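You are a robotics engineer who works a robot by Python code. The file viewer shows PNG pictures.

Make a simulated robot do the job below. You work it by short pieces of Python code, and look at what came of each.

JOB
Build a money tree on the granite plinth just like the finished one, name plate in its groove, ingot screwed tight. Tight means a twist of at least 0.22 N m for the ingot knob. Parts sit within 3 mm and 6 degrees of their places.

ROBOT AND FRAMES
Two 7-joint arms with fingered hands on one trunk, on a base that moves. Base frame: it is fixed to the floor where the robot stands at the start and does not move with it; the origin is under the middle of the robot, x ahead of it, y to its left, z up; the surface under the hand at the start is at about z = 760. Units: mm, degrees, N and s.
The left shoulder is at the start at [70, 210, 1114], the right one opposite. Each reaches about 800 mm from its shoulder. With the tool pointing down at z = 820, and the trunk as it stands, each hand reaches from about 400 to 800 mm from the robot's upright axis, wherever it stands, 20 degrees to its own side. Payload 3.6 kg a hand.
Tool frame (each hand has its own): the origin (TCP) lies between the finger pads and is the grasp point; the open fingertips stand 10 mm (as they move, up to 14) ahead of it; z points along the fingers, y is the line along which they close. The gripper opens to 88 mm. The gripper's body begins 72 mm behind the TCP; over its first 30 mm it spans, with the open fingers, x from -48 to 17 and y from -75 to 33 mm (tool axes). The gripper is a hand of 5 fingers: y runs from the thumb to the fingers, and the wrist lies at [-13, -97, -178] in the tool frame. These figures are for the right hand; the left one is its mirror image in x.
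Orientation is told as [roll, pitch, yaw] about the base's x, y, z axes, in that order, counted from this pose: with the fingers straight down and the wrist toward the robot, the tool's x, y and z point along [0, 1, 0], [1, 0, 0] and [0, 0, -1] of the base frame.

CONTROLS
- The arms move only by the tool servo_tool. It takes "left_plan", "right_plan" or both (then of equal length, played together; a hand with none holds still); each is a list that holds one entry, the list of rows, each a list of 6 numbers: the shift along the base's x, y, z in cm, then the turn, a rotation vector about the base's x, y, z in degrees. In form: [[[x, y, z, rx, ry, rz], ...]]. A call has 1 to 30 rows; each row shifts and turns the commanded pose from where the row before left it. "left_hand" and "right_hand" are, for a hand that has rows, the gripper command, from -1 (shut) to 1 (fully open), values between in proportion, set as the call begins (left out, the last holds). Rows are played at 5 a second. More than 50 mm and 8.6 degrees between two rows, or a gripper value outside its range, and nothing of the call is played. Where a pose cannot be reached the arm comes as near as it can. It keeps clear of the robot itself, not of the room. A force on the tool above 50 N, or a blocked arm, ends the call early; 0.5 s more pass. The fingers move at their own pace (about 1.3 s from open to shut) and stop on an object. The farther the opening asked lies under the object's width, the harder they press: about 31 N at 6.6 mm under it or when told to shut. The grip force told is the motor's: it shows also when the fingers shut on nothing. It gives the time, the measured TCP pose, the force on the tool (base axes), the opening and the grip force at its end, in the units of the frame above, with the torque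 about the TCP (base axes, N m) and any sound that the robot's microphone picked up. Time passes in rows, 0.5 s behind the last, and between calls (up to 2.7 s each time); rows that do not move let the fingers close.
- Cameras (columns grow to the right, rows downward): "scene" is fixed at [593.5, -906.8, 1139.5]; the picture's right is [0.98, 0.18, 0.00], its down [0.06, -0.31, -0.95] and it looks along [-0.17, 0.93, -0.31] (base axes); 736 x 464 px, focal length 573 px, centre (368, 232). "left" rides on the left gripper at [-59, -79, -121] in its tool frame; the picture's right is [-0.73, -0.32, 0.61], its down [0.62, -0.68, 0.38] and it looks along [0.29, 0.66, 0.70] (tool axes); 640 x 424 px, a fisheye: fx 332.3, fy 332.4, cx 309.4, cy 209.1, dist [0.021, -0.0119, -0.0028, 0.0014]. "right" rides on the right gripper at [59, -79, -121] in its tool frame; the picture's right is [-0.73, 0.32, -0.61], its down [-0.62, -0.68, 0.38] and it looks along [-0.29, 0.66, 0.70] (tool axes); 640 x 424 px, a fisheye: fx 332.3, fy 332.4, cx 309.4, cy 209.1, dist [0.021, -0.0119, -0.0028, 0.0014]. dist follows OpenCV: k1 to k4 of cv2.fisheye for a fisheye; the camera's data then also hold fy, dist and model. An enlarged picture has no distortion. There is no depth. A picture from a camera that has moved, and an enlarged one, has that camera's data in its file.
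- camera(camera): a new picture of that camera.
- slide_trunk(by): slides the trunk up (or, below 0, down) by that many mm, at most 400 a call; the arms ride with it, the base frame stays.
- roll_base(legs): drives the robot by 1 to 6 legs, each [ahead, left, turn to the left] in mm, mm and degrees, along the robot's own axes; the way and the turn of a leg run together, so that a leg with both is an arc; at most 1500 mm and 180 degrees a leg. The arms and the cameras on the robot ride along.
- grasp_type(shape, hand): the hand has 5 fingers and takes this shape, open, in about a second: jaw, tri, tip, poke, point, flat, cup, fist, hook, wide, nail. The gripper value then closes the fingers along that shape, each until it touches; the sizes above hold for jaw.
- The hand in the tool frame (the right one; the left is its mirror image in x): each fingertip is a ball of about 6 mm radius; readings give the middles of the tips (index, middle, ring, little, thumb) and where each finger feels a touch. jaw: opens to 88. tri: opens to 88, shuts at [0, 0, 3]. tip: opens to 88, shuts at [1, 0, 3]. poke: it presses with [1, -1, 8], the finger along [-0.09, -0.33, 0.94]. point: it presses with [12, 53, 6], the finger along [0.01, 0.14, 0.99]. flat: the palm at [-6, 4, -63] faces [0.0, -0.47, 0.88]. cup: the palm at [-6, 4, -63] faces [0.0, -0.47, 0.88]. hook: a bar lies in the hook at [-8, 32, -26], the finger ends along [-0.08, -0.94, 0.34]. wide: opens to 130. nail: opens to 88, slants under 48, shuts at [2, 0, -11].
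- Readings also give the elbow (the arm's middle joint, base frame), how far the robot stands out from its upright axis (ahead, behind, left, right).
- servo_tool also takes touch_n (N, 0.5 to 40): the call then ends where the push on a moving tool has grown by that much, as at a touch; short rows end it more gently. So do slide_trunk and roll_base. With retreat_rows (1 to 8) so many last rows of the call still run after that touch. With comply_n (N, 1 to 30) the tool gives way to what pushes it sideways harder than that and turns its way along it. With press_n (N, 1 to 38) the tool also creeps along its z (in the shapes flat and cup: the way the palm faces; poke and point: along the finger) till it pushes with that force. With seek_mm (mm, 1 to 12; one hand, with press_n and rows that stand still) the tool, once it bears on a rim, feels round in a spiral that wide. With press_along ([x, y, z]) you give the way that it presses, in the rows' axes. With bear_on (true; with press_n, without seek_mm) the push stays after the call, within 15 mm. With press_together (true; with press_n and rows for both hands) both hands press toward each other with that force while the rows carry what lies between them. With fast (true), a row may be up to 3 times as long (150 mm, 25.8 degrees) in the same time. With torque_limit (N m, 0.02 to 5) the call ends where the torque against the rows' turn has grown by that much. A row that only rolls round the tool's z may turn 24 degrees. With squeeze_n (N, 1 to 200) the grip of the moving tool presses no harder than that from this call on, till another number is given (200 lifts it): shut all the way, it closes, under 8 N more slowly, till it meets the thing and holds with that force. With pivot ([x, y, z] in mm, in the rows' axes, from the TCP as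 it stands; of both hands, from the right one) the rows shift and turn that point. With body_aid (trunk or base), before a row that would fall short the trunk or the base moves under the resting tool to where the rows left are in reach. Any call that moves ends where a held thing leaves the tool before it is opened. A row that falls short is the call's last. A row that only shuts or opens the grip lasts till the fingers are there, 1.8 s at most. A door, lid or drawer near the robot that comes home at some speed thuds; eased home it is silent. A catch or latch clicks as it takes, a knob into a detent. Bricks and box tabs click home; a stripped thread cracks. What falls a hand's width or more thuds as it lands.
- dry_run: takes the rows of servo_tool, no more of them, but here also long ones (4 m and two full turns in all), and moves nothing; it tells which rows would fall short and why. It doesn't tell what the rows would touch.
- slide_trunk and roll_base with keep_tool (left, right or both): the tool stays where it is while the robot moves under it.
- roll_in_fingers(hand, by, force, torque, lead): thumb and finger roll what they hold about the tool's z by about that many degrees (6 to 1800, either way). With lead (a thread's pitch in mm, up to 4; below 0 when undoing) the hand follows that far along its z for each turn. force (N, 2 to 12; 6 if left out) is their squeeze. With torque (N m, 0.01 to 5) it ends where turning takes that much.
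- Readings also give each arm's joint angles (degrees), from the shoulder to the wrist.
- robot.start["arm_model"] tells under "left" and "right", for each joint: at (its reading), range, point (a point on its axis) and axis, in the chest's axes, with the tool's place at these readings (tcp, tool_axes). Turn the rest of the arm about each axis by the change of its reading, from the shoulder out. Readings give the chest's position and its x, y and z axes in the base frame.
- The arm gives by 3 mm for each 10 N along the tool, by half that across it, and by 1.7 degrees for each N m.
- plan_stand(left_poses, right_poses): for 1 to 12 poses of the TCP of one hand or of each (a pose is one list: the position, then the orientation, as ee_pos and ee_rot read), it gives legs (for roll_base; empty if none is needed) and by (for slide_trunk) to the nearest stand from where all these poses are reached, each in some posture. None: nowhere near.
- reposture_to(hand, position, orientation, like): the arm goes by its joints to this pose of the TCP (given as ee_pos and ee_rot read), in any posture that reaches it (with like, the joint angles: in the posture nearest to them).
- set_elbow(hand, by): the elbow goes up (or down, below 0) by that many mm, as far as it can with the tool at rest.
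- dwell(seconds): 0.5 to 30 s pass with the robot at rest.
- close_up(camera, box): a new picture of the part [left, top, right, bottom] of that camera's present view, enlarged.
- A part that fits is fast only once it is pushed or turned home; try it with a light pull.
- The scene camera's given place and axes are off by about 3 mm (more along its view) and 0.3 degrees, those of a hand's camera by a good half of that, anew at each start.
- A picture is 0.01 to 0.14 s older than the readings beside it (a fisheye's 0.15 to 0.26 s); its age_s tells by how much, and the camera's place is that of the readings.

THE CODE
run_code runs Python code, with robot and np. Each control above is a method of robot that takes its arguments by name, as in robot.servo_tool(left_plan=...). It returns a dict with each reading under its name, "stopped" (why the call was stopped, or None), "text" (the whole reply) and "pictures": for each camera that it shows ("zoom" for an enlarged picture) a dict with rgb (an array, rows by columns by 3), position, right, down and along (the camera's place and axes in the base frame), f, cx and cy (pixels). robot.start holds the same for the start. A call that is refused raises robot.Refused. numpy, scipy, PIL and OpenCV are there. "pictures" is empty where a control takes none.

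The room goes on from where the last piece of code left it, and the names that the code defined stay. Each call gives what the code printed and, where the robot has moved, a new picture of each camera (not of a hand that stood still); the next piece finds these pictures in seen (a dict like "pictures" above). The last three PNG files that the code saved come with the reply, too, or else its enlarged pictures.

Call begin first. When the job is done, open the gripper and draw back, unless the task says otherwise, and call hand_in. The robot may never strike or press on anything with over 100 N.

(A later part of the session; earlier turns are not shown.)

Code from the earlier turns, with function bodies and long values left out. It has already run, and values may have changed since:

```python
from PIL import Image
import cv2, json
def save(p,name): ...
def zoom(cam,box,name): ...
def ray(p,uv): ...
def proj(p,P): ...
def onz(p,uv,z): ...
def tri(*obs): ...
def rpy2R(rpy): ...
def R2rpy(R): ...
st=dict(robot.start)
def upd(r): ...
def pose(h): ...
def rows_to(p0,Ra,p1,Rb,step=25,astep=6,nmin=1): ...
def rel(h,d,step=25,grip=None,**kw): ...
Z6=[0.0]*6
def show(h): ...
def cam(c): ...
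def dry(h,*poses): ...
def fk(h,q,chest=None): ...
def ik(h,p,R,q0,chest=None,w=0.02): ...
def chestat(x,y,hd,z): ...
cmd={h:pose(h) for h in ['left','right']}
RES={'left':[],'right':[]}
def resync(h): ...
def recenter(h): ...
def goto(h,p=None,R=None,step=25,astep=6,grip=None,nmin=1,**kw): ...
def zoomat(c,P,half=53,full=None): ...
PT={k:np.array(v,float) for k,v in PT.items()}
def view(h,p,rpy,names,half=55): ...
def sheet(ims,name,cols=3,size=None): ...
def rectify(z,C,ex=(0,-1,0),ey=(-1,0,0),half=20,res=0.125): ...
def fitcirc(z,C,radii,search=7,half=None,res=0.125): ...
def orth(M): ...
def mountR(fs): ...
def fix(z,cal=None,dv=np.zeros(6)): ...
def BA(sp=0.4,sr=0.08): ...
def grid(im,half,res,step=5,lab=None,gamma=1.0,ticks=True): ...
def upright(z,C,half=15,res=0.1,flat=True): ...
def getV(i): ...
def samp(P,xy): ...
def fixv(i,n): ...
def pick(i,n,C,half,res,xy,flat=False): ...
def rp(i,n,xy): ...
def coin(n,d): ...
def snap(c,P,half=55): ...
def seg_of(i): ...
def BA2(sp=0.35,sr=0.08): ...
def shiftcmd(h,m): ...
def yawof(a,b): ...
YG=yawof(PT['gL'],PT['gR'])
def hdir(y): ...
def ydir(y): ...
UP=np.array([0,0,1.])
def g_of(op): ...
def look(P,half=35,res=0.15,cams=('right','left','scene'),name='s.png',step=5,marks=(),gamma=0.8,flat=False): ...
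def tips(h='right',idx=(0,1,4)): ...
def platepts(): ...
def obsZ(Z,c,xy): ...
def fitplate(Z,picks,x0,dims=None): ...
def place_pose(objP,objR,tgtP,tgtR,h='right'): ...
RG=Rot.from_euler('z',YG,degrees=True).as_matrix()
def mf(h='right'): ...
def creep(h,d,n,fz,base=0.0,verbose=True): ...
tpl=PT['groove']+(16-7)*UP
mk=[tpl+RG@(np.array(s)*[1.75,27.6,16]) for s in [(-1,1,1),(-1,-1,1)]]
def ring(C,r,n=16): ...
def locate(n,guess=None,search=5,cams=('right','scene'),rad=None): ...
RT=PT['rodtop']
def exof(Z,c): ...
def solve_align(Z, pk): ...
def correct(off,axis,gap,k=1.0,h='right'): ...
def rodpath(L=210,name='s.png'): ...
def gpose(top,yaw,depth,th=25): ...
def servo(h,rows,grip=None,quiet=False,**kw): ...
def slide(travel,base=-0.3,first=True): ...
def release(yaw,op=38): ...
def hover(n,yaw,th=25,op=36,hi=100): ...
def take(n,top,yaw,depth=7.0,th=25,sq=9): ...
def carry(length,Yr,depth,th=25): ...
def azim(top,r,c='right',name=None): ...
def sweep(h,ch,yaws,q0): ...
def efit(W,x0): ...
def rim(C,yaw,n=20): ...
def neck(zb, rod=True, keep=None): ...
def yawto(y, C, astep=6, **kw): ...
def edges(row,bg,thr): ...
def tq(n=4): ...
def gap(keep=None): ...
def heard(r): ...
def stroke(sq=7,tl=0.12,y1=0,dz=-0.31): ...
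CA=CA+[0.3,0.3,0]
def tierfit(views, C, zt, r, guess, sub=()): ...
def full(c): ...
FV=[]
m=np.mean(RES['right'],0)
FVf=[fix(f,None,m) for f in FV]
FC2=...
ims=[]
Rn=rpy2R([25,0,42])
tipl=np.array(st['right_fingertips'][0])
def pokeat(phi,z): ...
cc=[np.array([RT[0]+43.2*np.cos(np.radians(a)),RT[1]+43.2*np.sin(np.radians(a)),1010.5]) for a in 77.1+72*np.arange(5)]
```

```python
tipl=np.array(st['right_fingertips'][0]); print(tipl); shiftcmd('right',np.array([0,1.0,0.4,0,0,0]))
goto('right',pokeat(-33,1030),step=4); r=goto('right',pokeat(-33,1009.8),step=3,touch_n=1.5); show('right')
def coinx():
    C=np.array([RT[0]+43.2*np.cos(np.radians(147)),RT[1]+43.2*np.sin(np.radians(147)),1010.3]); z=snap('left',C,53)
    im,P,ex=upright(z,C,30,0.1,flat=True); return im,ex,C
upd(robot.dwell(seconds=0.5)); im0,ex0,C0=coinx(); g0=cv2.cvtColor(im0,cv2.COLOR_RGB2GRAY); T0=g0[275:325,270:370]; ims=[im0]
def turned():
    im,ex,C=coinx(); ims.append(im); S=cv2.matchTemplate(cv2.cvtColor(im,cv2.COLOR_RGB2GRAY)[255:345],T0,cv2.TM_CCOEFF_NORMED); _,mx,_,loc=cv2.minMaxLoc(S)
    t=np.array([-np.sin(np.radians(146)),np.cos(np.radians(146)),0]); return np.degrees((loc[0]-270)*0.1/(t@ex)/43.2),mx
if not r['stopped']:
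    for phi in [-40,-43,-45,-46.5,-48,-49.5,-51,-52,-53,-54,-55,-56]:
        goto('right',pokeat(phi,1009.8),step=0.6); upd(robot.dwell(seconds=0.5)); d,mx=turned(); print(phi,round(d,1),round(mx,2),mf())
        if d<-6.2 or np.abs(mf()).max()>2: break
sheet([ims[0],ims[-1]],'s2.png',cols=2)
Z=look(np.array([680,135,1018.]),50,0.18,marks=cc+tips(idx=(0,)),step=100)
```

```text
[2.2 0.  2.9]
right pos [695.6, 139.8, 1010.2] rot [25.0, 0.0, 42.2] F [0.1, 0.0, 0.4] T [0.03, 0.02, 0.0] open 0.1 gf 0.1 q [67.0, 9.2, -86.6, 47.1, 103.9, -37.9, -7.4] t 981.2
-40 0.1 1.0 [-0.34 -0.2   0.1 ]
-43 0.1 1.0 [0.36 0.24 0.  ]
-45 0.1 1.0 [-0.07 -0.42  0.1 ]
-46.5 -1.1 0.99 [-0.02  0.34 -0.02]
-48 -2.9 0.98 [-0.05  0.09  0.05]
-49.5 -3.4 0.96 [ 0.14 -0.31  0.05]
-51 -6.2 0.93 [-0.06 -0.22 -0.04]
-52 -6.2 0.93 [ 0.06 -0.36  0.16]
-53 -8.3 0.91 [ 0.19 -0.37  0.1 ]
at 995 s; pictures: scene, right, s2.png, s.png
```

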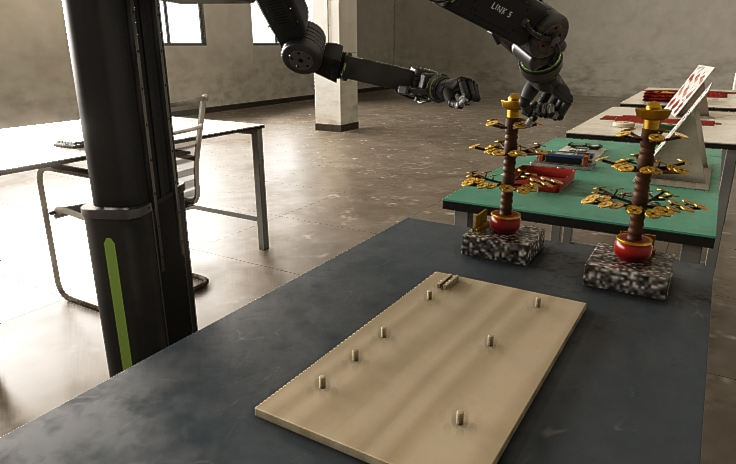

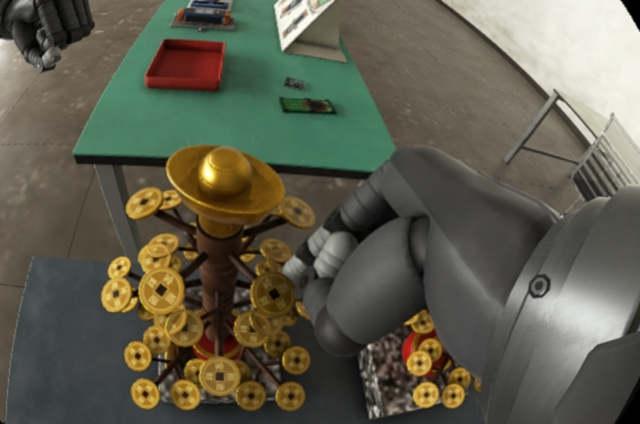

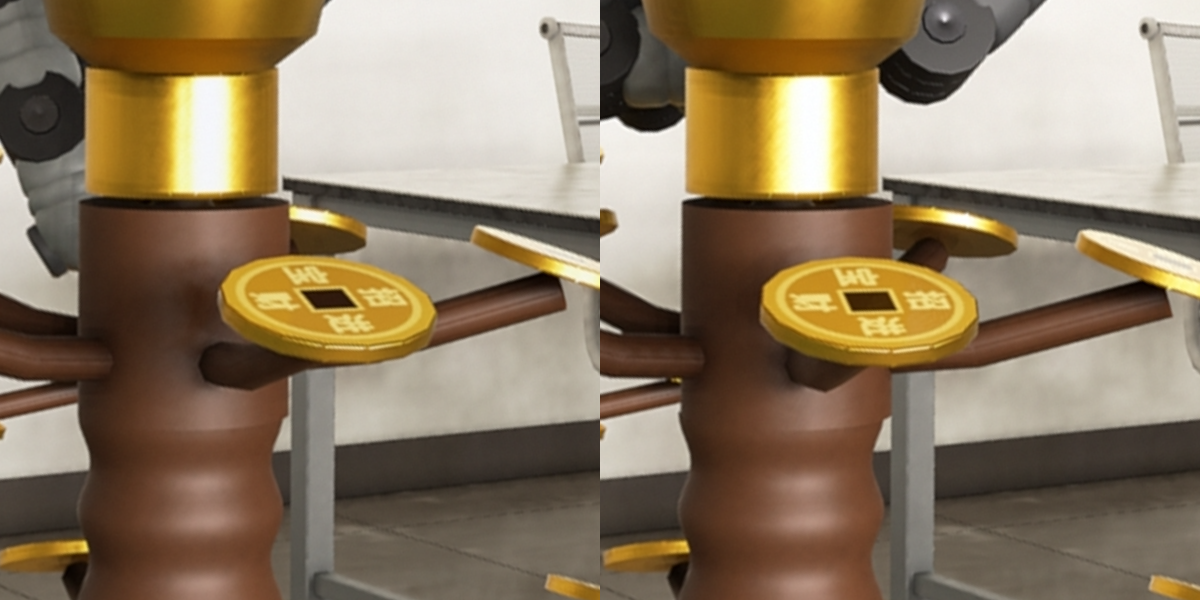

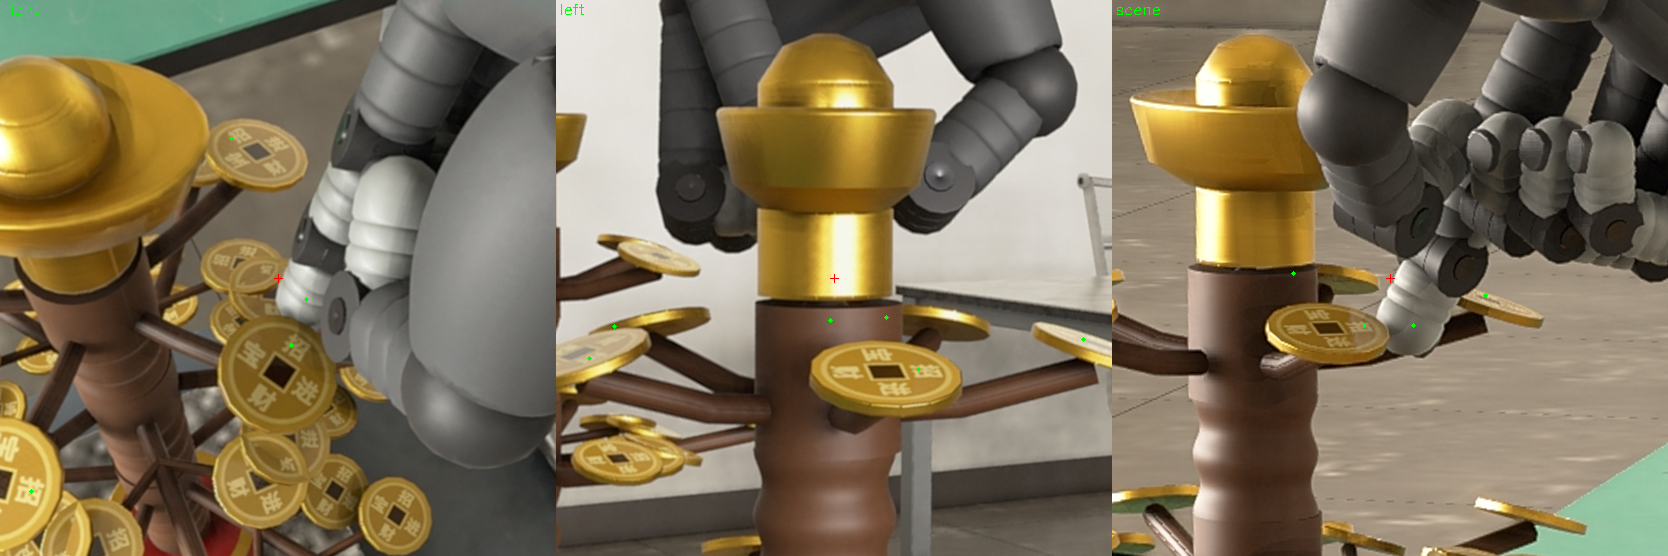

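```python
goto('right',pokeat(-38,1009.8),step=2); rel('right',25*UP-10*hdir(42),step=5,touch_n=2); rel('right',70*UP-10*hdir(42),step=10)
upd(robot.grasp_type(shape='tri',hand='right')); servo('right',[Z6]*3,grip=g_of(68))
def ingot_yaw(zr=1046.0):
    obs=[]
    for c in ['left','scene']:
        C=np.array([RT[0],RT[1],zr]); z=snap(c,C,53 if c=='left' else 39); im,P,ex=upright(z,C,32,0.1,flat=True); g=im.astype(float); n=len(g)
        row=g[n//2-3:n//2+3].mean(0); bg=(row[:20].mean(0)+row[-20:].mean(0))/2; l,r=edges(row,bg,35); obs.append((np.degrees(np.arctan2(ex[1],ex[0])),(r-l)*0.05))
    a=np.arange(0,180,0.5); best=min((sum((s*np.hypot(26*np.sin(np.radians(b-t)),17.5*np.cos(np.radians(b-t)))-w)**2 for b,w in obs),t,s) for t in a for s in (0.96,0.97,0.98,0.99,1.0))
    print('widths',np.round(obs,1),'minor axis at',best[1],'err',round(best[0],2),best[2]); return best[1]
upd(robot.dwell(seconds=0.5)); ym=ingot_yaw()
def over(y,z): return np.array([RT[0],RT[1],z])+1.5*ydir(y)
ZG=1043.6
goto('right',over(ym,1100),rpy2R([0,0,ym]),step=10,astep=4); goto('right',over(ym,ZG+22),step=8,touch_n=2.5); upd(robot.dwell(seconds=0.5)); show('right'); print(np.array(RES['right'])[-3:])
Z=look(np.array([RT[0],RT[1],1048.]),45,0.16,marks=rim([RT[0],RT[1],1047.6],ym)+tips(),step=100)
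```

```text
widths [[-140.2   17.6]
 [  -3.4   23.1]] minor axis at 52.0 err 0.0 0.98
right pos [657.2, 168.0, 1066.9] rot [0.2, -0.2, 52.0] F [0.4, 0.4, -0.2] T [0.01, -0.03, 0.01] open 68.5 gf 0.1 q [86.1, 9.7, -108.1, 74.5, 73.0, -36.4, 29.4] t 1007.3
[[-1.69  0.07  0.3   0.   -0.    0.2 ]
 [ 0.    0.55  1.6   0.28  0.03  0.  ]
 [-1.2   0.45  1.2   0.2   0.1   0.  ]]
at 1008 s; pictures: scene, right, s.png
```

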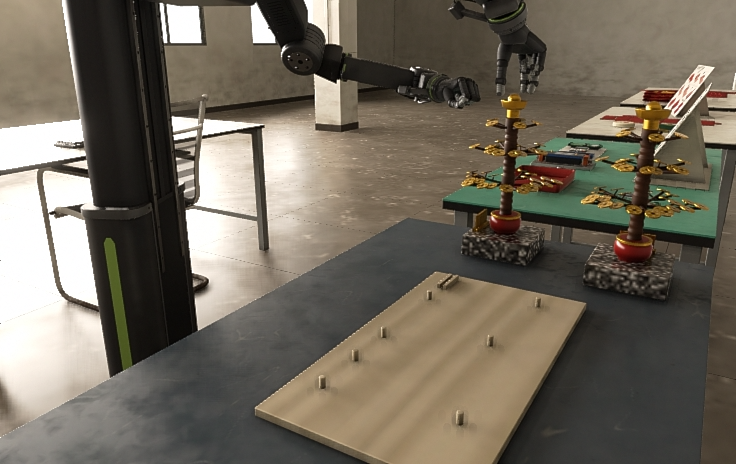

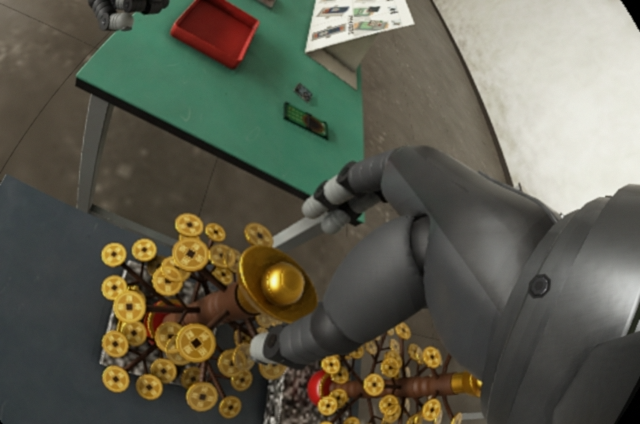

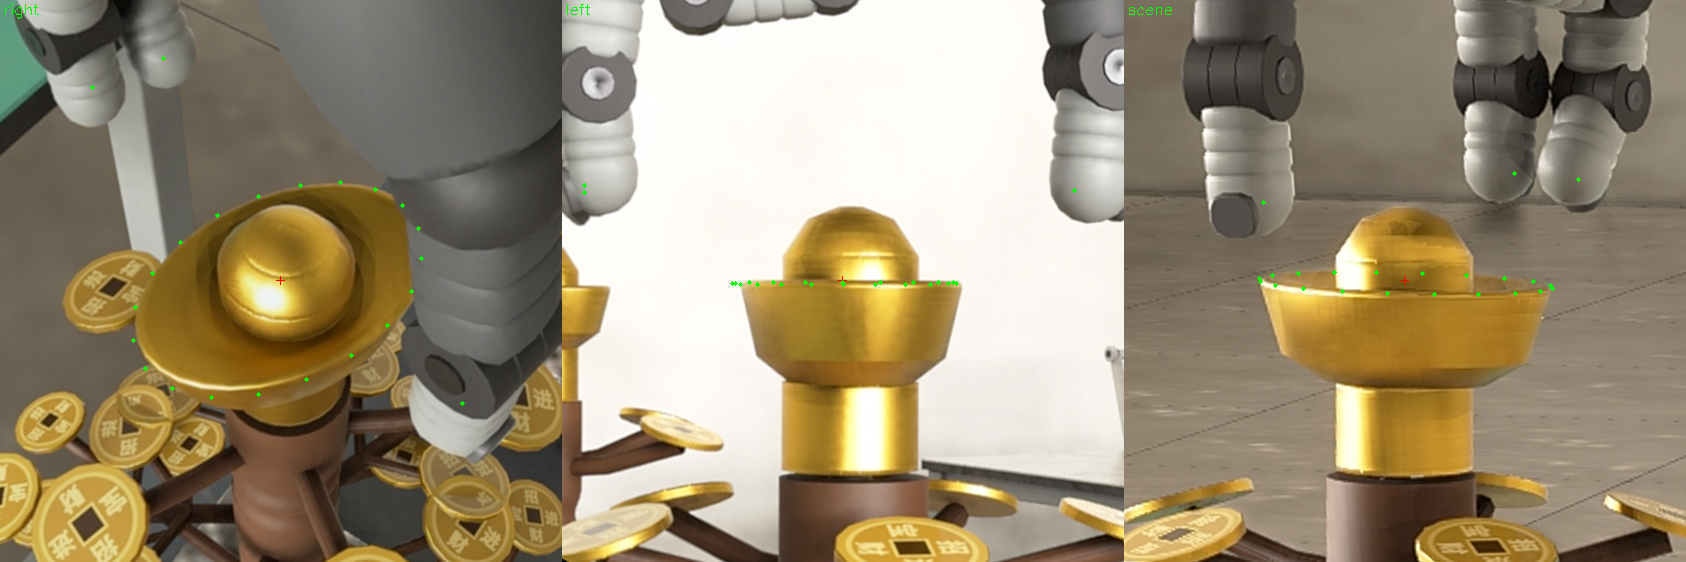

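```python
shiftcmd('right',np.array([-1.0,0.3,1.0,0,0,0]))
goto('right',over(ym,1044.2),step=4,touch_n=2.5)
def curyaw(): return R2rpy(cmd['right'][1])[2]
def axis_pt():
    return cmd['right'][0]-PIV[0]*ydir(curyaw())
PIV=[1.5]
def null(lim=0.9,n=4):
    for i in range(n):
        F=mf()
        if np.hypot(*F[:2])<lim: break
        d=np.clip(F[:2]*0.3,-0.8,0.8); servo('right',[[float(d[0]/10),float(d[1]/10),0,0,0,0]]+[Z6]*4)
def grip(sq):
    servo('right',[Z6]*8,grip=-1,squeeze_n=sq); T=np.array(st['right_fingertips']); PIV[0]=float(np.clip(-((T[0,1]+T[1,1])/2+T[4,1])/2,-1,4.5))
    print('grip: opening',st['right_opening'],'gf',st['right_finger_force'],'pivot',round(PIV[0],1),'F',mf())
def turn_to(y1,seg=15,tl=0.12,tstop=0.08):
    while curyaw()>y1+0.5:
        y=max(y1,curyaw()-seg); r=yawto(y,axis_pt(),astep=3,torque_limit=tl,quiet=True); T=tq(2); F=mf(); null()
        print(' yaw %.1f'%curyaw(),'F',F,'Tz %.3f'%T[2],r['stopped'] or '',heard(r) or '')
        if T[2]>tstop: return True
    return False
def regrip(y,sq,dz=-0.3):
    C=axis_pt(); servo('right',[Z6]*2,grip=g_of(68)); yawto(y,C,astep=6); rel('right',[0,0,dz]); grip(sq)
grip(8); seated=turn_to(-5)
for k in range(5):
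    if seated: break
    regrip(curyaw()+90,8); seated=turn_to(-5); print('under',gap(),st['right_ee_pos'])
print(seated)
Z=look(RT-5*UP,40,0.14,cams=('left','scene'),flat=True,step=10)
```

```text
grip: opening 26.1 gf 8.2 pivot 2.0 F [ 0.12 -0.06 -0.01]
 yaw 37.0 F [0.73 1.4  0.36] Tz 0.035  
 yaw 22.0 F [-1.28 -0.54  0.12] Tz 0.045  
 yaw 7.0 F [-0.88 -1.05 -0.12] Tz 0.040  
 yaw -5.0 F [ 1.05  0.19 -0.65] Tz 0.000  
grip: opening 40.8 gf 8.1 pivot 3.6 F [-0.17 -0.26 -0.21]
 yaw 70.0 F [-1.22 -0.73  0.19] Tz 0.030  
 yaw 55.0 F [-2.67 -0.75 -0.22] Tz 0.030  
 yaw 40.0 F [-2.02 -0.36 -0.1 ] Tz 0.020  
 yaw 25.0 F [ 0.1   2.58 -0.38] Tz 0.020  
 yaw 10.0 F [ 0.84 -0.29 -0.18] Tz 0.050  
 yaw -5.0 F [0.37 1.17 0.08] Tz 0.000  
under 1017.275 [658.8, 166.1, 1042.6]
grip: opening 25.6 gf 8.1 pivot 4.5 F [ 0.01  0.78 -0.07]
 yaw 70.0 F [0.86 2.92 0.39] Tz 0.040  
 yaw 55.0 F [0.42 2.14 0.04] Tz 0.025  
 yaw 40.0 F [-0.6   1.68 -0.08] Tz 0.035  
 yaw 25.0 F [ 1.08 -0.69 -0.3 ] Tz 0.055  
 yaw 10.0 F [ 1.71 -1.22  0.16] Tz 0.035  
 yaw -5.0 F [1.71 1.31 0.5 ] Tz 0.025  
under 1016.825 [662.2, 167.1, 1042.1]
grip: opening 46.2 gf 8.3 pivot 4.5 F [ 0.07  0.64 -0.07]
 yaw 70.0 F [ 2.54 -0.33  0.42] Tz 0.055  
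 yaw 55.0 F [ 0.74 -1.24 -2.4 ] Tz 0.035  
 yaw 40.0 F [ 1.06 -1.28 -1.32] Tz 0.050  
 yaw 25.0 F [ 0.36 -0.04 -1.14] Tz 0.030  
 yaw 10.0 F [ 0.98 -1.65 -0.61] Tz 0.040  
 yaw -5.0 F [-1.07 -1.27 -0.68] Tz 0.060  
under 1016.575 [665.0, 164.0, 1043.1]
grip: opening 25.5 gf 7.9 pivot 4.3 F [ 0.29  0.7  -0.04]
 yaw 70.0 F [ 1.2   0.43 -0.09] Tz 0.045  
 yaw 55.0 F [-2.25 -1.76 -0.45] Tz 0.010  
 yaw 40.0 F [-1.51 -2.43 -0.17] Tz 0.045  
 yaw 25.0 F [-2.1  -2.12  0.01] Tz 0.075  
 yaw 10.0 F [-2.85 -1.23  0.14] Tz 0.060  
 yaw -5.0 F [-1.91  0.49  0.  ] Tz 0.080  
under 1016.325 [662.7, 161.6, 1041.3]
grip: opening 40.9 gf 7.7 pivot 2.0 F [-0.56  0.09 -0.06]
 yaw 70.0 F [-1.48 -0.49 -0.25] Tz 0.065  
 yaw 55.0 F [-2.24 -0.13  0.09] Tz 0.065  
 yaw 40.0 F [-1.95 -0.52 -2.49] Tz 0.090  
under 1016.2 [657.0, 166.2, 1042.3]
True
at 1216 s; pictures: scene, right, s.png
```

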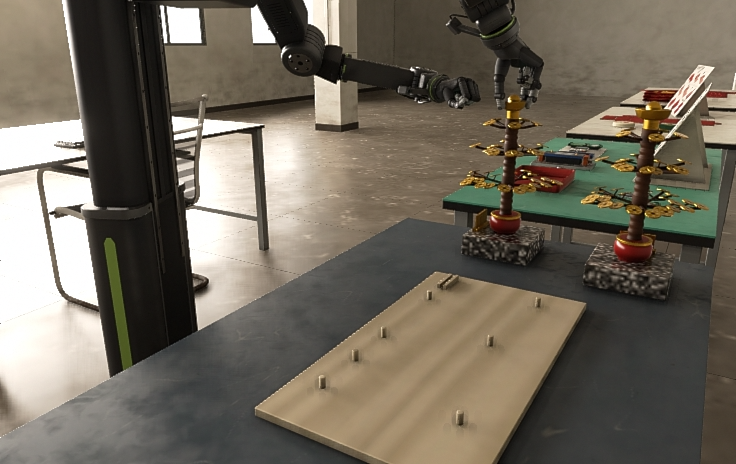

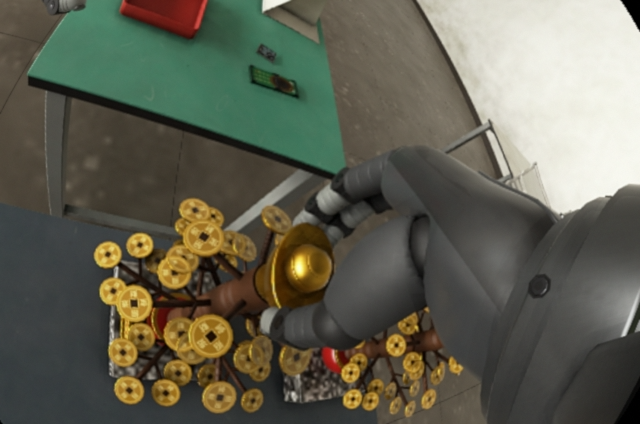

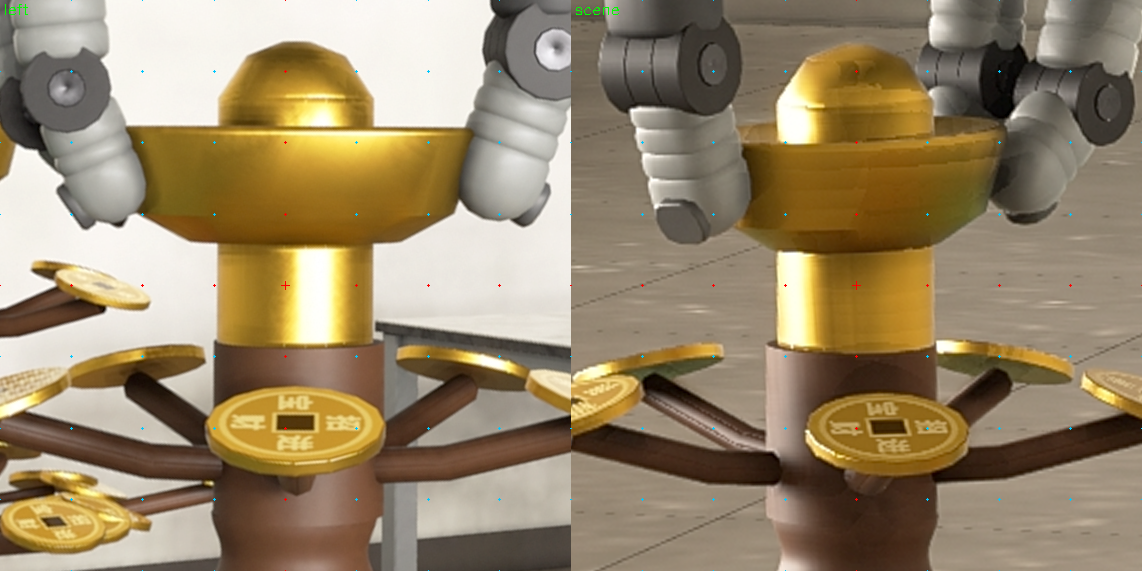

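```python
show('right'); show('left')
```

```text
right pos [657.1, 166.2, 1042.3] rot [0.1, -0.1, 40.3] F [0.8, 0.3, 0.7] T [0.02, -0.05, 0.04] open 39.1 gf 8.1 q [86.0, 7.9, -112.0, 75.9, 59.7, -39.1, 53.3] t 1215.8
left pos [575.3, 363.6, 1002.5] rot [-15.3, -44.7, -35.6] F [0.5, -0.1, -0.4] T [0.03, 0.01, -0.01] open 0.2 gf 0.1 q [7.1, 39.7, -7.1, 72.3, 129.5, -58.3, -87.8] t 1215.8
at 1216 s; pictures: none, as the robot has not moved
```

```python
fs=full('scene'); fl=full('left'); fr=full('right')
Image.fromarray(fl['rgb'].astype(np.uint8)).save('l.png')
Image.fromarray(fr['rgb'].astype(np.uint8)).save('r.png')
z=snap('scene',[760,110,930],170)
Image.fromarray(z['rgb'].astype(np.uint8)).save('s.png')
```

```text
at 1216 s; pictures: l.png, r.png, s.png
```

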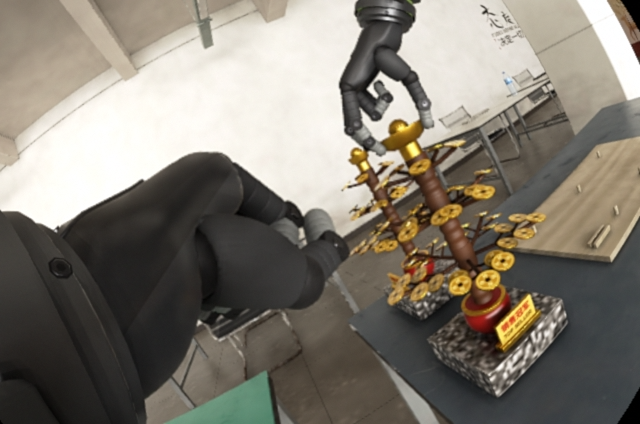

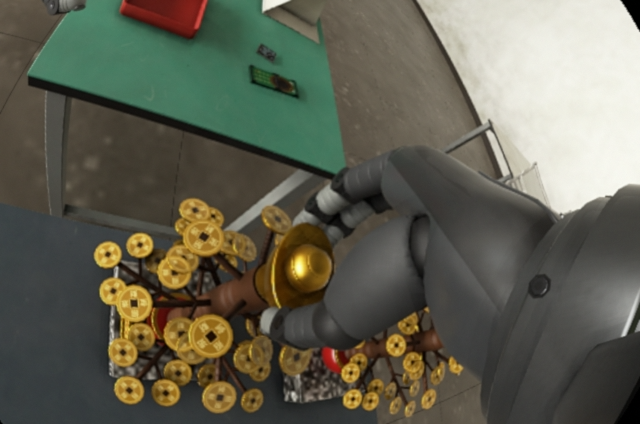

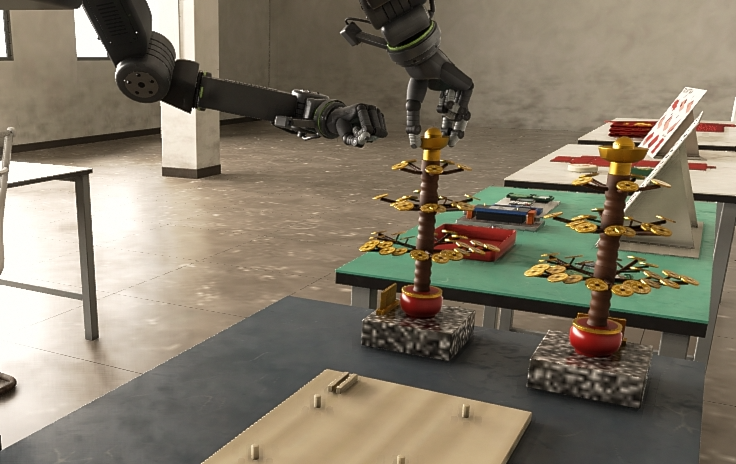

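```python
zf=fix(fr)
ims=[]
for zt,r,g in [(910.3,87,68.3),(970.3,65,33.8),(1016.3,43.2,62)]:
    for gg in (g-8,g,g+5):
        print(zt,gg,tierfit([zf],RT,zt,r,gg))
    im,P=rectify(zf,[RT[0],RT[1],zt-6.4],half=r+20,res=(r+20)/225)
    o=im.copy(); c0=(len(o)-1)/2; res=(r+20)/225
    t={910.3:70.3,970.3:34.3,1016.3:70.3}[zt]
    for j in range(5):
        a=np.radians(t+72*j); cv2.circle(o,(int(c0-r*np.sin(a)/res),int(c0-r*np.cos(a)/res)),3,(0,255,0),-1)
    ims.append(o)
sheet(ims,'s.png')
```

```text
910.3 60.3 (array([63.2, 64.3, 64.9, 55.8]), np.float64(63.73564046559582))
910.3 68.3 (array([63.7, 64.3, 65. , 64.1]), np.float64(64.18947515866503))
910.3 73.3 (array([74.8, 74. ]), np.float64(74.42009773547431))
970.3 25.799999999999997 (array([22.8, 24.6, 25.5]), np.float64(24.646263421736705))
970.3 33.8 (array([35.8, 37.3]), np.float64(36.570263034315246))
970.3 38.8 (array([35.8, 42.5, 37.3]), np.float64(37.332878232934036))
1016.3 54 (array([57.5, 58.8]), np.float64(58.1449323795059))
1016.3 62 (array([57.5, 58.8]), np.float64(58.1449323795059))
1016.3 67 (array([57.7, 58.8]), np.float64(58.27522177231414))
at 1216 s; pictures: s.png
```

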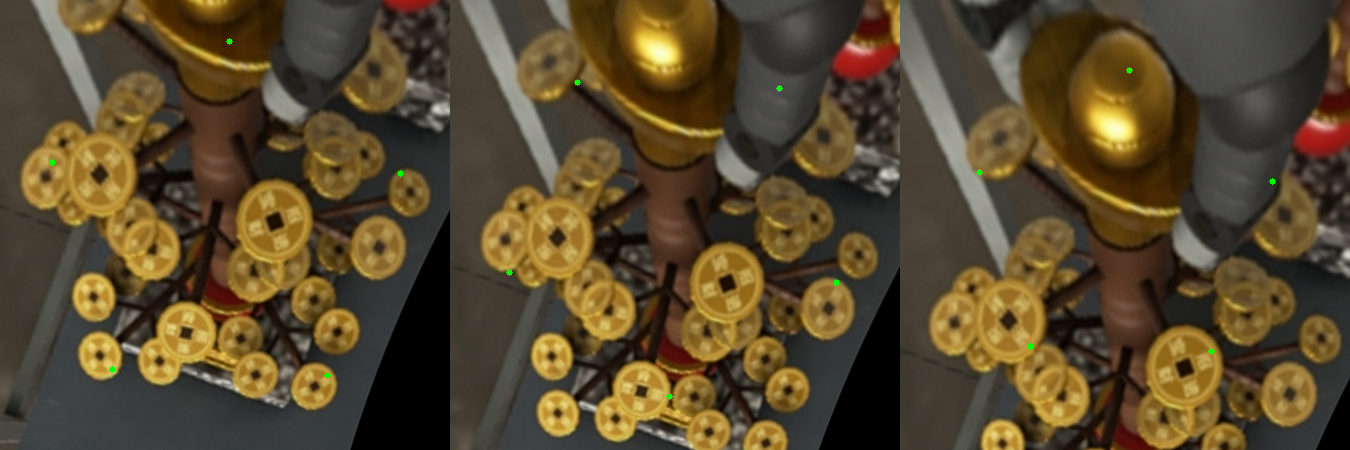

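```python
print(PT); print(tpl, RG, YG)
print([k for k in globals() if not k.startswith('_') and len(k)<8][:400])
ref_s=snap('scene',[RT[0],RT[1],800],45); ref_l=snap('left',[RT[0]-20,RT[1]+10,800],75)
def overlay(z,pts,col=(0,255,0)):
    o=z['rgb'].astype(np.uint8).copy(); uv=proj(fix(z),np.array(pts))
    for u,v in uv: cv2.circle(o,(int(u),int(v)),3,col,-1)
    return o
pts=[v for v in PT.values() if np.shape(v)==(3,)]
sheet([overlay(ref_s,pts),overlay(ref_l,pts)],'s.png',cols=2)
```

```text
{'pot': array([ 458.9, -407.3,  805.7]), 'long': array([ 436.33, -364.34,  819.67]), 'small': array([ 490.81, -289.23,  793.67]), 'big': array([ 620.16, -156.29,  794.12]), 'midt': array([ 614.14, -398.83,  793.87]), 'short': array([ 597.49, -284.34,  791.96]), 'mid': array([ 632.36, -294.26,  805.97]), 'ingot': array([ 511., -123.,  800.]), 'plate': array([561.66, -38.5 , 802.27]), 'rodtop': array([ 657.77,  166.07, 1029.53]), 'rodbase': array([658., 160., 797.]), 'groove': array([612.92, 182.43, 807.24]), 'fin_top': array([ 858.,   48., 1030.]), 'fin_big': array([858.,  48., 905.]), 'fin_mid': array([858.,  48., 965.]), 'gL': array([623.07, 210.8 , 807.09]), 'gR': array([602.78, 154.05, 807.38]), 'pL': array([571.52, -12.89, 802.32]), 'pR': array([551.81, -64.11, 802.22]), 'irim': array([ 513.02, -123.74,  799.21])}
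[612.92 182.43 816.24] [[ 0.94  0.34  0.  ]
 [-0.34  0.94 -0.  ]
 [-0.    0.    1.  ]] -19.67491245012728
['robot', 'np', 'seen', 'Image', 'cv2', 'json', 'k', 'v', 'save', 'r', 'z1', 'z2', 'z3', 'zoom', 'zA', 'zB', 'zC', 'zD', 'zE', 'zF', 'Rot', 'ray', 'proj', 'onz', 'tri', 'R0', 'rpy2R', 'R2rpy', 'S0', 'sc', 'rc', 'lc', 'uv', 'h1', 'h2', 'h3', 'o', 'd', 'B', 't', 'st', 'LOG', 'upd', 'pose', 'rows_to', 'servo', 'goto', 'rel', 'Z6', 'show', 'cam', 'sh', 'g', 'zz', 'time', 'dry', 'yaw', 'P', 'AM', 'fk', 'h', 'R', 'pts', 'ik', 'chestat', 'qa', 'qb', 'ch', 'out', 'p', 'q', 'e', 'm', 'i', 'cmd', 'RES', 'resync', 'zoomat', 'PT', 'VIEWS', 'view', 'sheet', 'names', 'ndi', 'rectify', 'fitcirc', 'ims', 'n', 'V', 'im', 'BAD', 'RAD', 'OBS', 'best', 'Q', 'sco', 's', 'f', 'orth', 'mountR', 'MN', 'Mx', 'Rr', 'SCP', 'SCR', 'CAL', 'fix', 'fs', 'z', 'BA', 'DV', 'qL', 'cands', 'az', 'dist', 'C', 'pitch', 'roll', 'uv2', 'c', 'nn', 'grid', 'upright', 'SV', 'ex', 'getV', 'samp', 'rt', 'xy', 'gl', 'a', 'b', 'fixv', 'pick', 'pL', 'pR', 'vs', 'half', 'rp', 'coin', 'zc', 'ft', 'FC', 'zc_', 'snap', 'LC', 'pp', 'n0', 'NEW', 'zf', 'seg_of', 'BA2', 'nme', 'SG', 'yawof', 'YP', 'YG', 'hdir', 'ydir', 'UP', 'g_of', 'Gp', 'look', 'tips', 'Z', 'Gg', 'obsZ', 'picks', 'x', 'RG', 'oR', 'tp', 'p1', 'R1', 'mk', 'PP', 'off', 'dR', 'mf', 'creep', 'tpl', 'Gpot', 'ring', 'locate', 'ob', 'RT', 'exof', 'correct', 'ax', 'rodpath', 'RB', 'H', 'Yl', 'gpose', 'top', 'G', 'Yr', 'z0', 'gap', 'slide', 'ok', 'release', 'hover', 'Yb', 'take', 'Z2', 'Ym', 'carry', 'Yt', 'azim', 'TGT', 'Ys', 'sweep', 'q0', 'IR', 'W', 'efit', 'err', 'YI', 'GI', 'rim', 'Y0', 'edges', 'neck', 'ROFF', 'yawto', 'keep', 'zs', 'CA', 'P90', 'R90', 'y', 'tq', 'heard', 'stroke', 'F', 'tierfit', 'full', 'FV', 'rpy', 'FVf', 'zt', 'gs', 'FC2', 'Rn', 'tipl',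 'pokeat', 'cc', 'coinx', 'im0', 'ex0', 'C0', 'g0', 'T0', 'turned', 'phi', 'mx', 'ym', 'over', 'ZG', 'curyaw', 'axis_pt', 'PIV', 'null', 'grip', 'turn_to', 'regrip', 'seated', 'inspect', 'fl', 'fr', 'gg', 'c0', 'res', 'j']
at 1216 s; pictures: s.png
```

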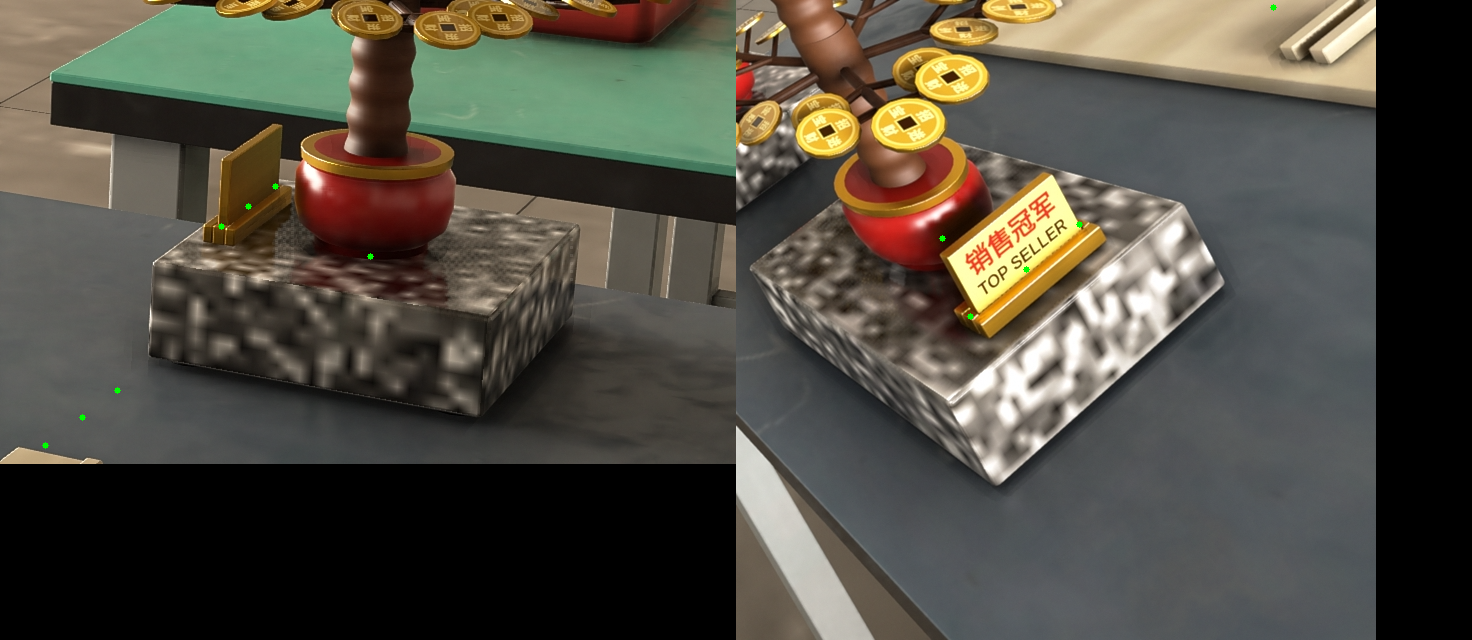

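```python
TG=[64.2,24.6,58.2]
def tiers(name=None,upd_=True):
    zf=fix(full('right')); out=[]; ims=[]
    for k,(zt,r) in enumerate([(910.3,87),(970.3,65),(1016.3,43.2)]):
        try: a,m=tierfit([zf],RT,zt,r,TG[k])
        except Exception as e: a,m=[],np.nan
        out.append(m); print('   tier',k,a,round(float(m),1))
        res=(r+20)/225; im,P=rectify(zf,[RT[0],RT[1],zt-6.4],half=r+20,res=res); o=im.copy(); c0=(len(o)-1)/2
        for t,col in (([70.3,34.3,70.3][k],(0,255,0)),(m,(0,128,255))):
            if np.isnan(t): continue
            for j in range(5):
                b=np.radians(t+72*j); cv2.circle(o,(int(c0-r*np.sin(b)/res),int(c0-r*np.cos(b)/res)),3,col,-1)
        ims.append(o)
        if upd_ and not np.isnan(m): TG[k]=float(m)
    if name: sheet(ims,name)
    return out
print('T before',tq(4))
grip(16); null(); print('T',tq(4),mf()); show('right')
r=yawto(curyaw()-5,axis_pt(),astep=1.5,torque_limit=0.2,quiet=True); print(r['stopped'],heard(r)); print('yaw',curyaw(),st['right_ee_rot'],'T',tq(5),mf())
tiers('s.png')
```

```text
T before [0.02 0.   0.01]
grip: opening 38.4 gf 16.1 pivot 0.5 F [-0.53  0.65 -0.1 ]
T [ 0.02 -0.03 -0.03] [-0.51  0.32 -0.2 ]
right pos [657.7, 165.8, 1042.8] rot [0.1, -0.2, 40.1] F [-0.4, 0.2, -0.6] T [0.01, -0.04, -0.05] open 38.4 gf 16.8 q [85.9, 7.8, -112.0, 75.9, 59.6, -39.1, 53.5] t 1221.5
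None []
yaw 34.99999999999971 [0.2, -0.1, 35.5] T [ 0.04 -0.04  0.1 ] [-0.33  0.65 -0.64]
   tier 0 [62.8 64.1] 63.5
   tier 1 [19.7 22.2 23.8] 22.2
   tier 2 [54.  56.5] 55.3
at 1225 s; pictures: scene, right, s.png
```

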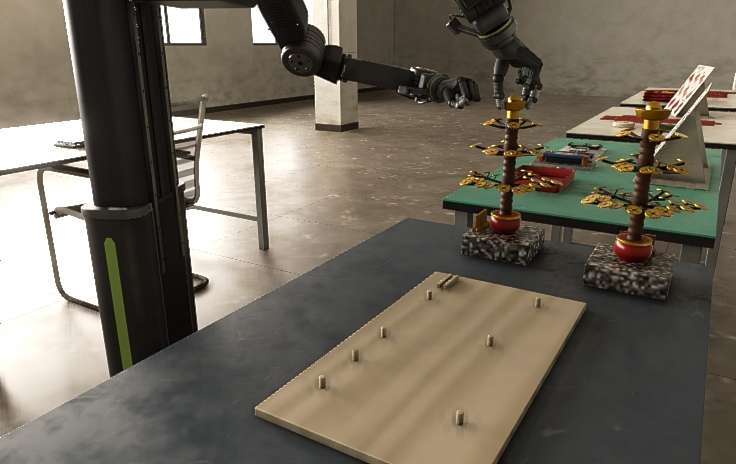

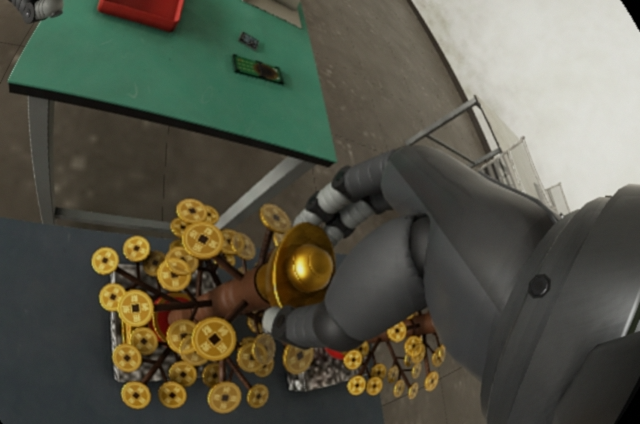

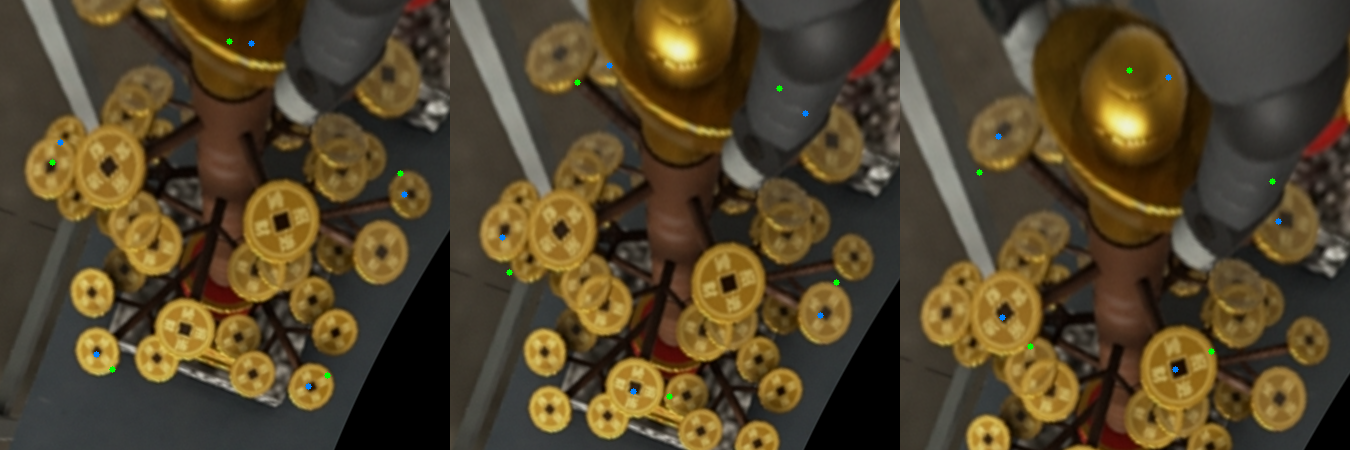

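```python
for dy in (10,10):
    r=yawto(curyaw()+dy,axis_pt(),astep=2,torque_limit=0.3,quiet=True); T=tq(3); print('yaw',curyaw(),r['stopped'],heard(r),'T',T,mf()); null()
    TG=[TG[0]+1.5,TG[1]+5,TG[2]+6]; tiers('s.png')
```

```text
yaw 44.999999999999595 None [] T [ 0.07 -0.08 -0.09] [-1.44  0.77 -0.52]
   tier 0 [63.3 64.4 65.4 64.9] 64.7
   tier 1 [23.4 25.  26.4] 25.0
   tier 2 [58.  59.4] 58.7
yaw 54.99999999999947 None [] T [ 0.06 -0.06 -0.09] [-1.05  0.04 -0.29]
   tier 0 [66.5 67.3] 66.9
   tier 1 [24.  27.5 29.  29.6] 28.2
   tier 2 [62.8 63.2 62.2] 62.8
at 1240 s; pictures: scene, right, s.png
```

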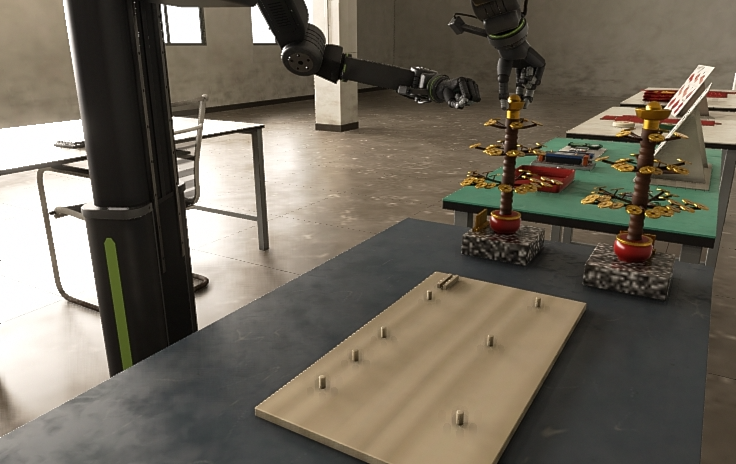

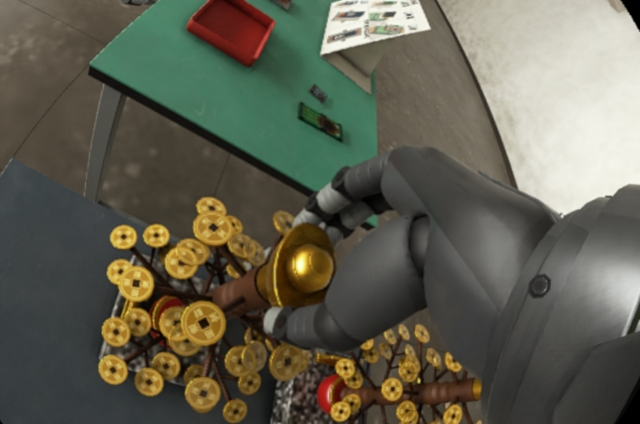

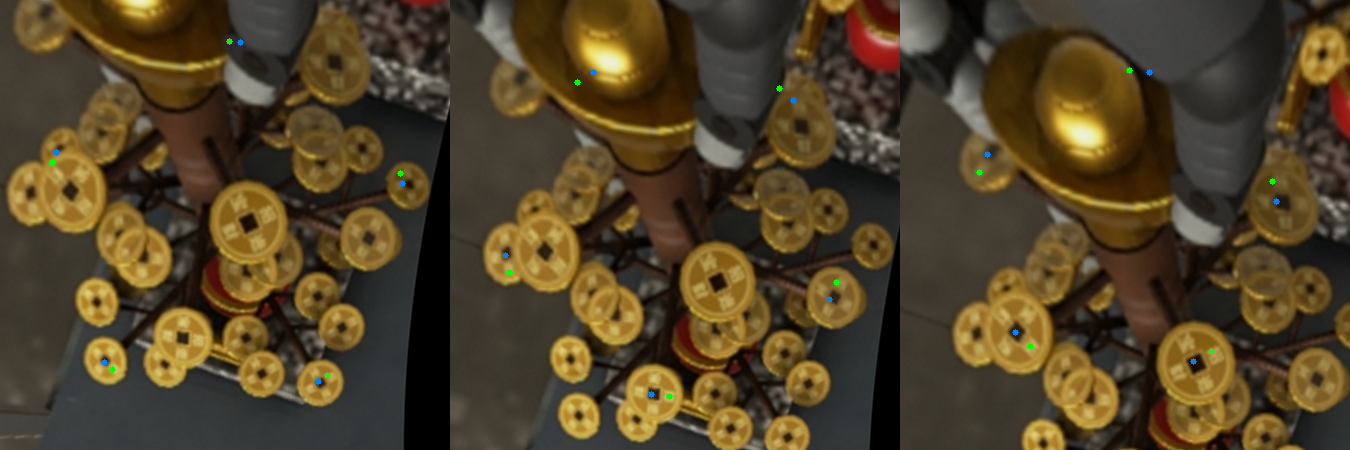

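```python
upd(robot.grasp_type(shape='point',hand='left')); upd(robot.dwell(seconds=1.5))
print(st['left_fingertips']); show('left')
TL=np.array(st['left_fingertips'],float); tipL=TL[0]
def cyl(P): d=np.array(P)-RT; return np.round([np.hypot(d[0],d[1]),np.degrees(np.arctan2(d[1],d[0])),P[2]],1)
def blockat(phi,r=43.5,z=1009.8,R=None):
    R=RBk if R is None else R
    return np.array([RT[0]+r*np.cos(np.radians(phi)),RT[1]+r*np.sin(np.radians(phi)),z])-R@tipL
for rp in ([0,-25,-55],[0,-30,-55],[0,-35,-50],[-10,-30,-50]):
    RBk=rpy2R(rp); p=blockat(121)
    print(rp,np.round(p,1),[cyl(p+RBk@t) for t in TL],'cam',cyl(p+RBk@np.array([-59,-79,-121])),'wrist',cyl(p+RBk@np.array([13,-97,-178])))
    print(dry('left',(blockat(105,100),RBk),(blockat(100),RBk),(p,RBk))['text'][:300])
```

```text
[[-11.8, 53.8, -0.5], [7.9, -6.6, -47.5], [20.0, -7.4, -53.0], [30.7, -7.0, -55.3], [-14.7, 25.7, -22.5]]
left pos [576.7, 364.3, 1002.7] rot [-15.4, -44.7, -35.6] F [0.2, -0.6, 0.8] T [-0.04, 0.02, -0.04] open 80.6 gf 0.0 q [7.1, 39.6, -7.0, 72.1, 129.5, -58.4, -88.1] t 1242.8
[0, -25, -55] [617.2 249.9 986.6] [array([  43.5,  121. , 1009.8]), array([ 120.2,  114.1, 1026.9]), array([ 126. ,  108.9, 1031.5]), array([ 129.9,  104.5, 1033.8]), array([  78.2,  124.9, 1017.9])] cam [ 219.2  136.6 1062.9] wrist [ 256.6  118.8 1106.9]
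every row is in reach
left fingertips at the last pose, as now bent (base frame): [[633.0, 203.0, 1010.0], [607.0, 274.0, 1029.0], [616.0, 285.0, 1032.0], [623.0, 292.0, 1035.0], [611.0, 229.0, 1019.0]]
[0, -30, -55] [618.5 248.1 982.5] [array([  43.5,  121. , 1009.8]), array([ 121.4,  114.2, 1020.3]), array([ 127.5,  109.1, 1024.7]), array([ 131.6,  104.8, 1026.9]), array([  78.7,  124.9, 1014.8])] cam [ 223.1  136.4 1047.8] wrist [ 264.2  119.  1088.1]
every row is in reach
left fingertips at the last pose, as now bent (base frame): [[633.0, 202.0, 1010.0], [607.0, 275.0, 1022.0], [615.0, 286.0, 1025.0], [622.0, 293.0, 1028.0], [611.0, 229.0, 1016.0]]
[0, -35, -50] [616.3 244.5 978.5] [array([  43.5,  121. , 1009.8]), array([ 122.3,  117.5, 1013.7]), array([ 129.1,  112.6, 1017.7]), array([ 133.6,  108.3, 1019.8]), array([  78.7,  127.2, 1011.7])] cam [ 224.5  140.4 1032.3] wrist [ 270.2  123.3 1068.7]
every row is in reach
left fingertips at the last pose, as now bent (base frame): [[633.0, 202.0, 1010.0], [600.0, 273.0, 1015.0], [607.0, 285.0, 1018.0], [613.0, 293.0, 1021.0], [608.0, 228.0, 1013.0]]
[-10, -30, -50] [615.1 245.5 980.7] [array([  43.5,  121. , 1009.8]), array([ 121.7,  113.6, 1016.7]), array([ 128.1,  108.4, 1019.2]), array([ 132.4,  103.9, 1019.7]), array([  78.8,  124.3, 1014.9])] cam [ 222.2  134.8 1053.3] wrist [ 266.1  116.5 1082.1]
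every row is in reach
left fingertips at the last pose, as now bent (base frame): [[633.0, 202.0, 1010.0], [608.0, 276.0, 1018.0], [616.0, 287.0, 1020.0], [624.0, 295.0, 1021.0], [611.0, 230.0, 1017.0]]
at 1243 s; pictures: scene, left
```

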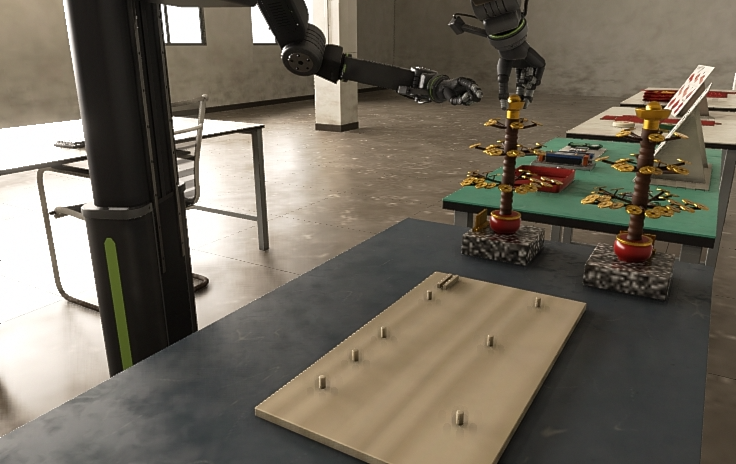

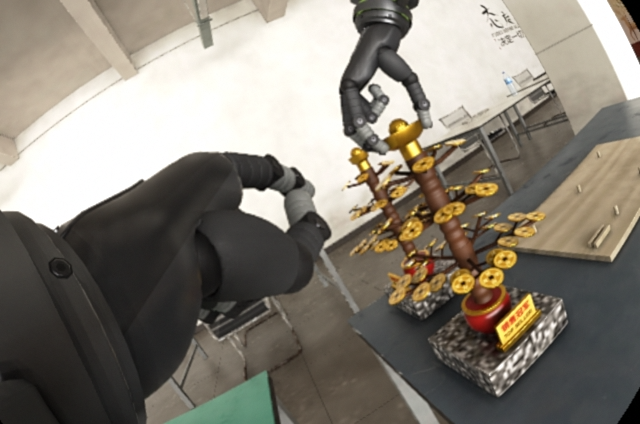

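```python
RBk=rpy2R([0,-25,-60])
print('cmd vs meas',cmd['left'][0],pose('left')[0]); 
r=goto('left',blockat(102,130,1020),RBk,step=15,astep=5); print(r['stopped'])
r=goto('left',blockat(99,80,1012),RBk,step=5,touch_n=4); print(r['stopped'])
upd(robot.dwell(seconds=0.6)); show('left'); p,R=pose('left'); print('tip',cyl(p+R@np.array(st['left_fingertips'][0])))
Z=look([RT[0]-5,RT[1]+45,1015],half=60,res=0.25,step=10)
```

```text
cmd vs meas [ 575.36  363.19 1003.42] [ 576.7  364.3 1002.7]
None
None
left pos [629.5, 292.1, 988.9] rot [-0.3, -24.8, -59.5] F [-0.2, -0.1, -0.1] T [0.01, -0.01, 0.01] open 80.6 gf 0.1 q [27.9, 37.6, -28.2, 70.8, 103.7, -57.8, -76.8] t 1248.7
tip [  79.4  100.  1012. ]
at 1249 s; pictures: scene, left, s.png
```

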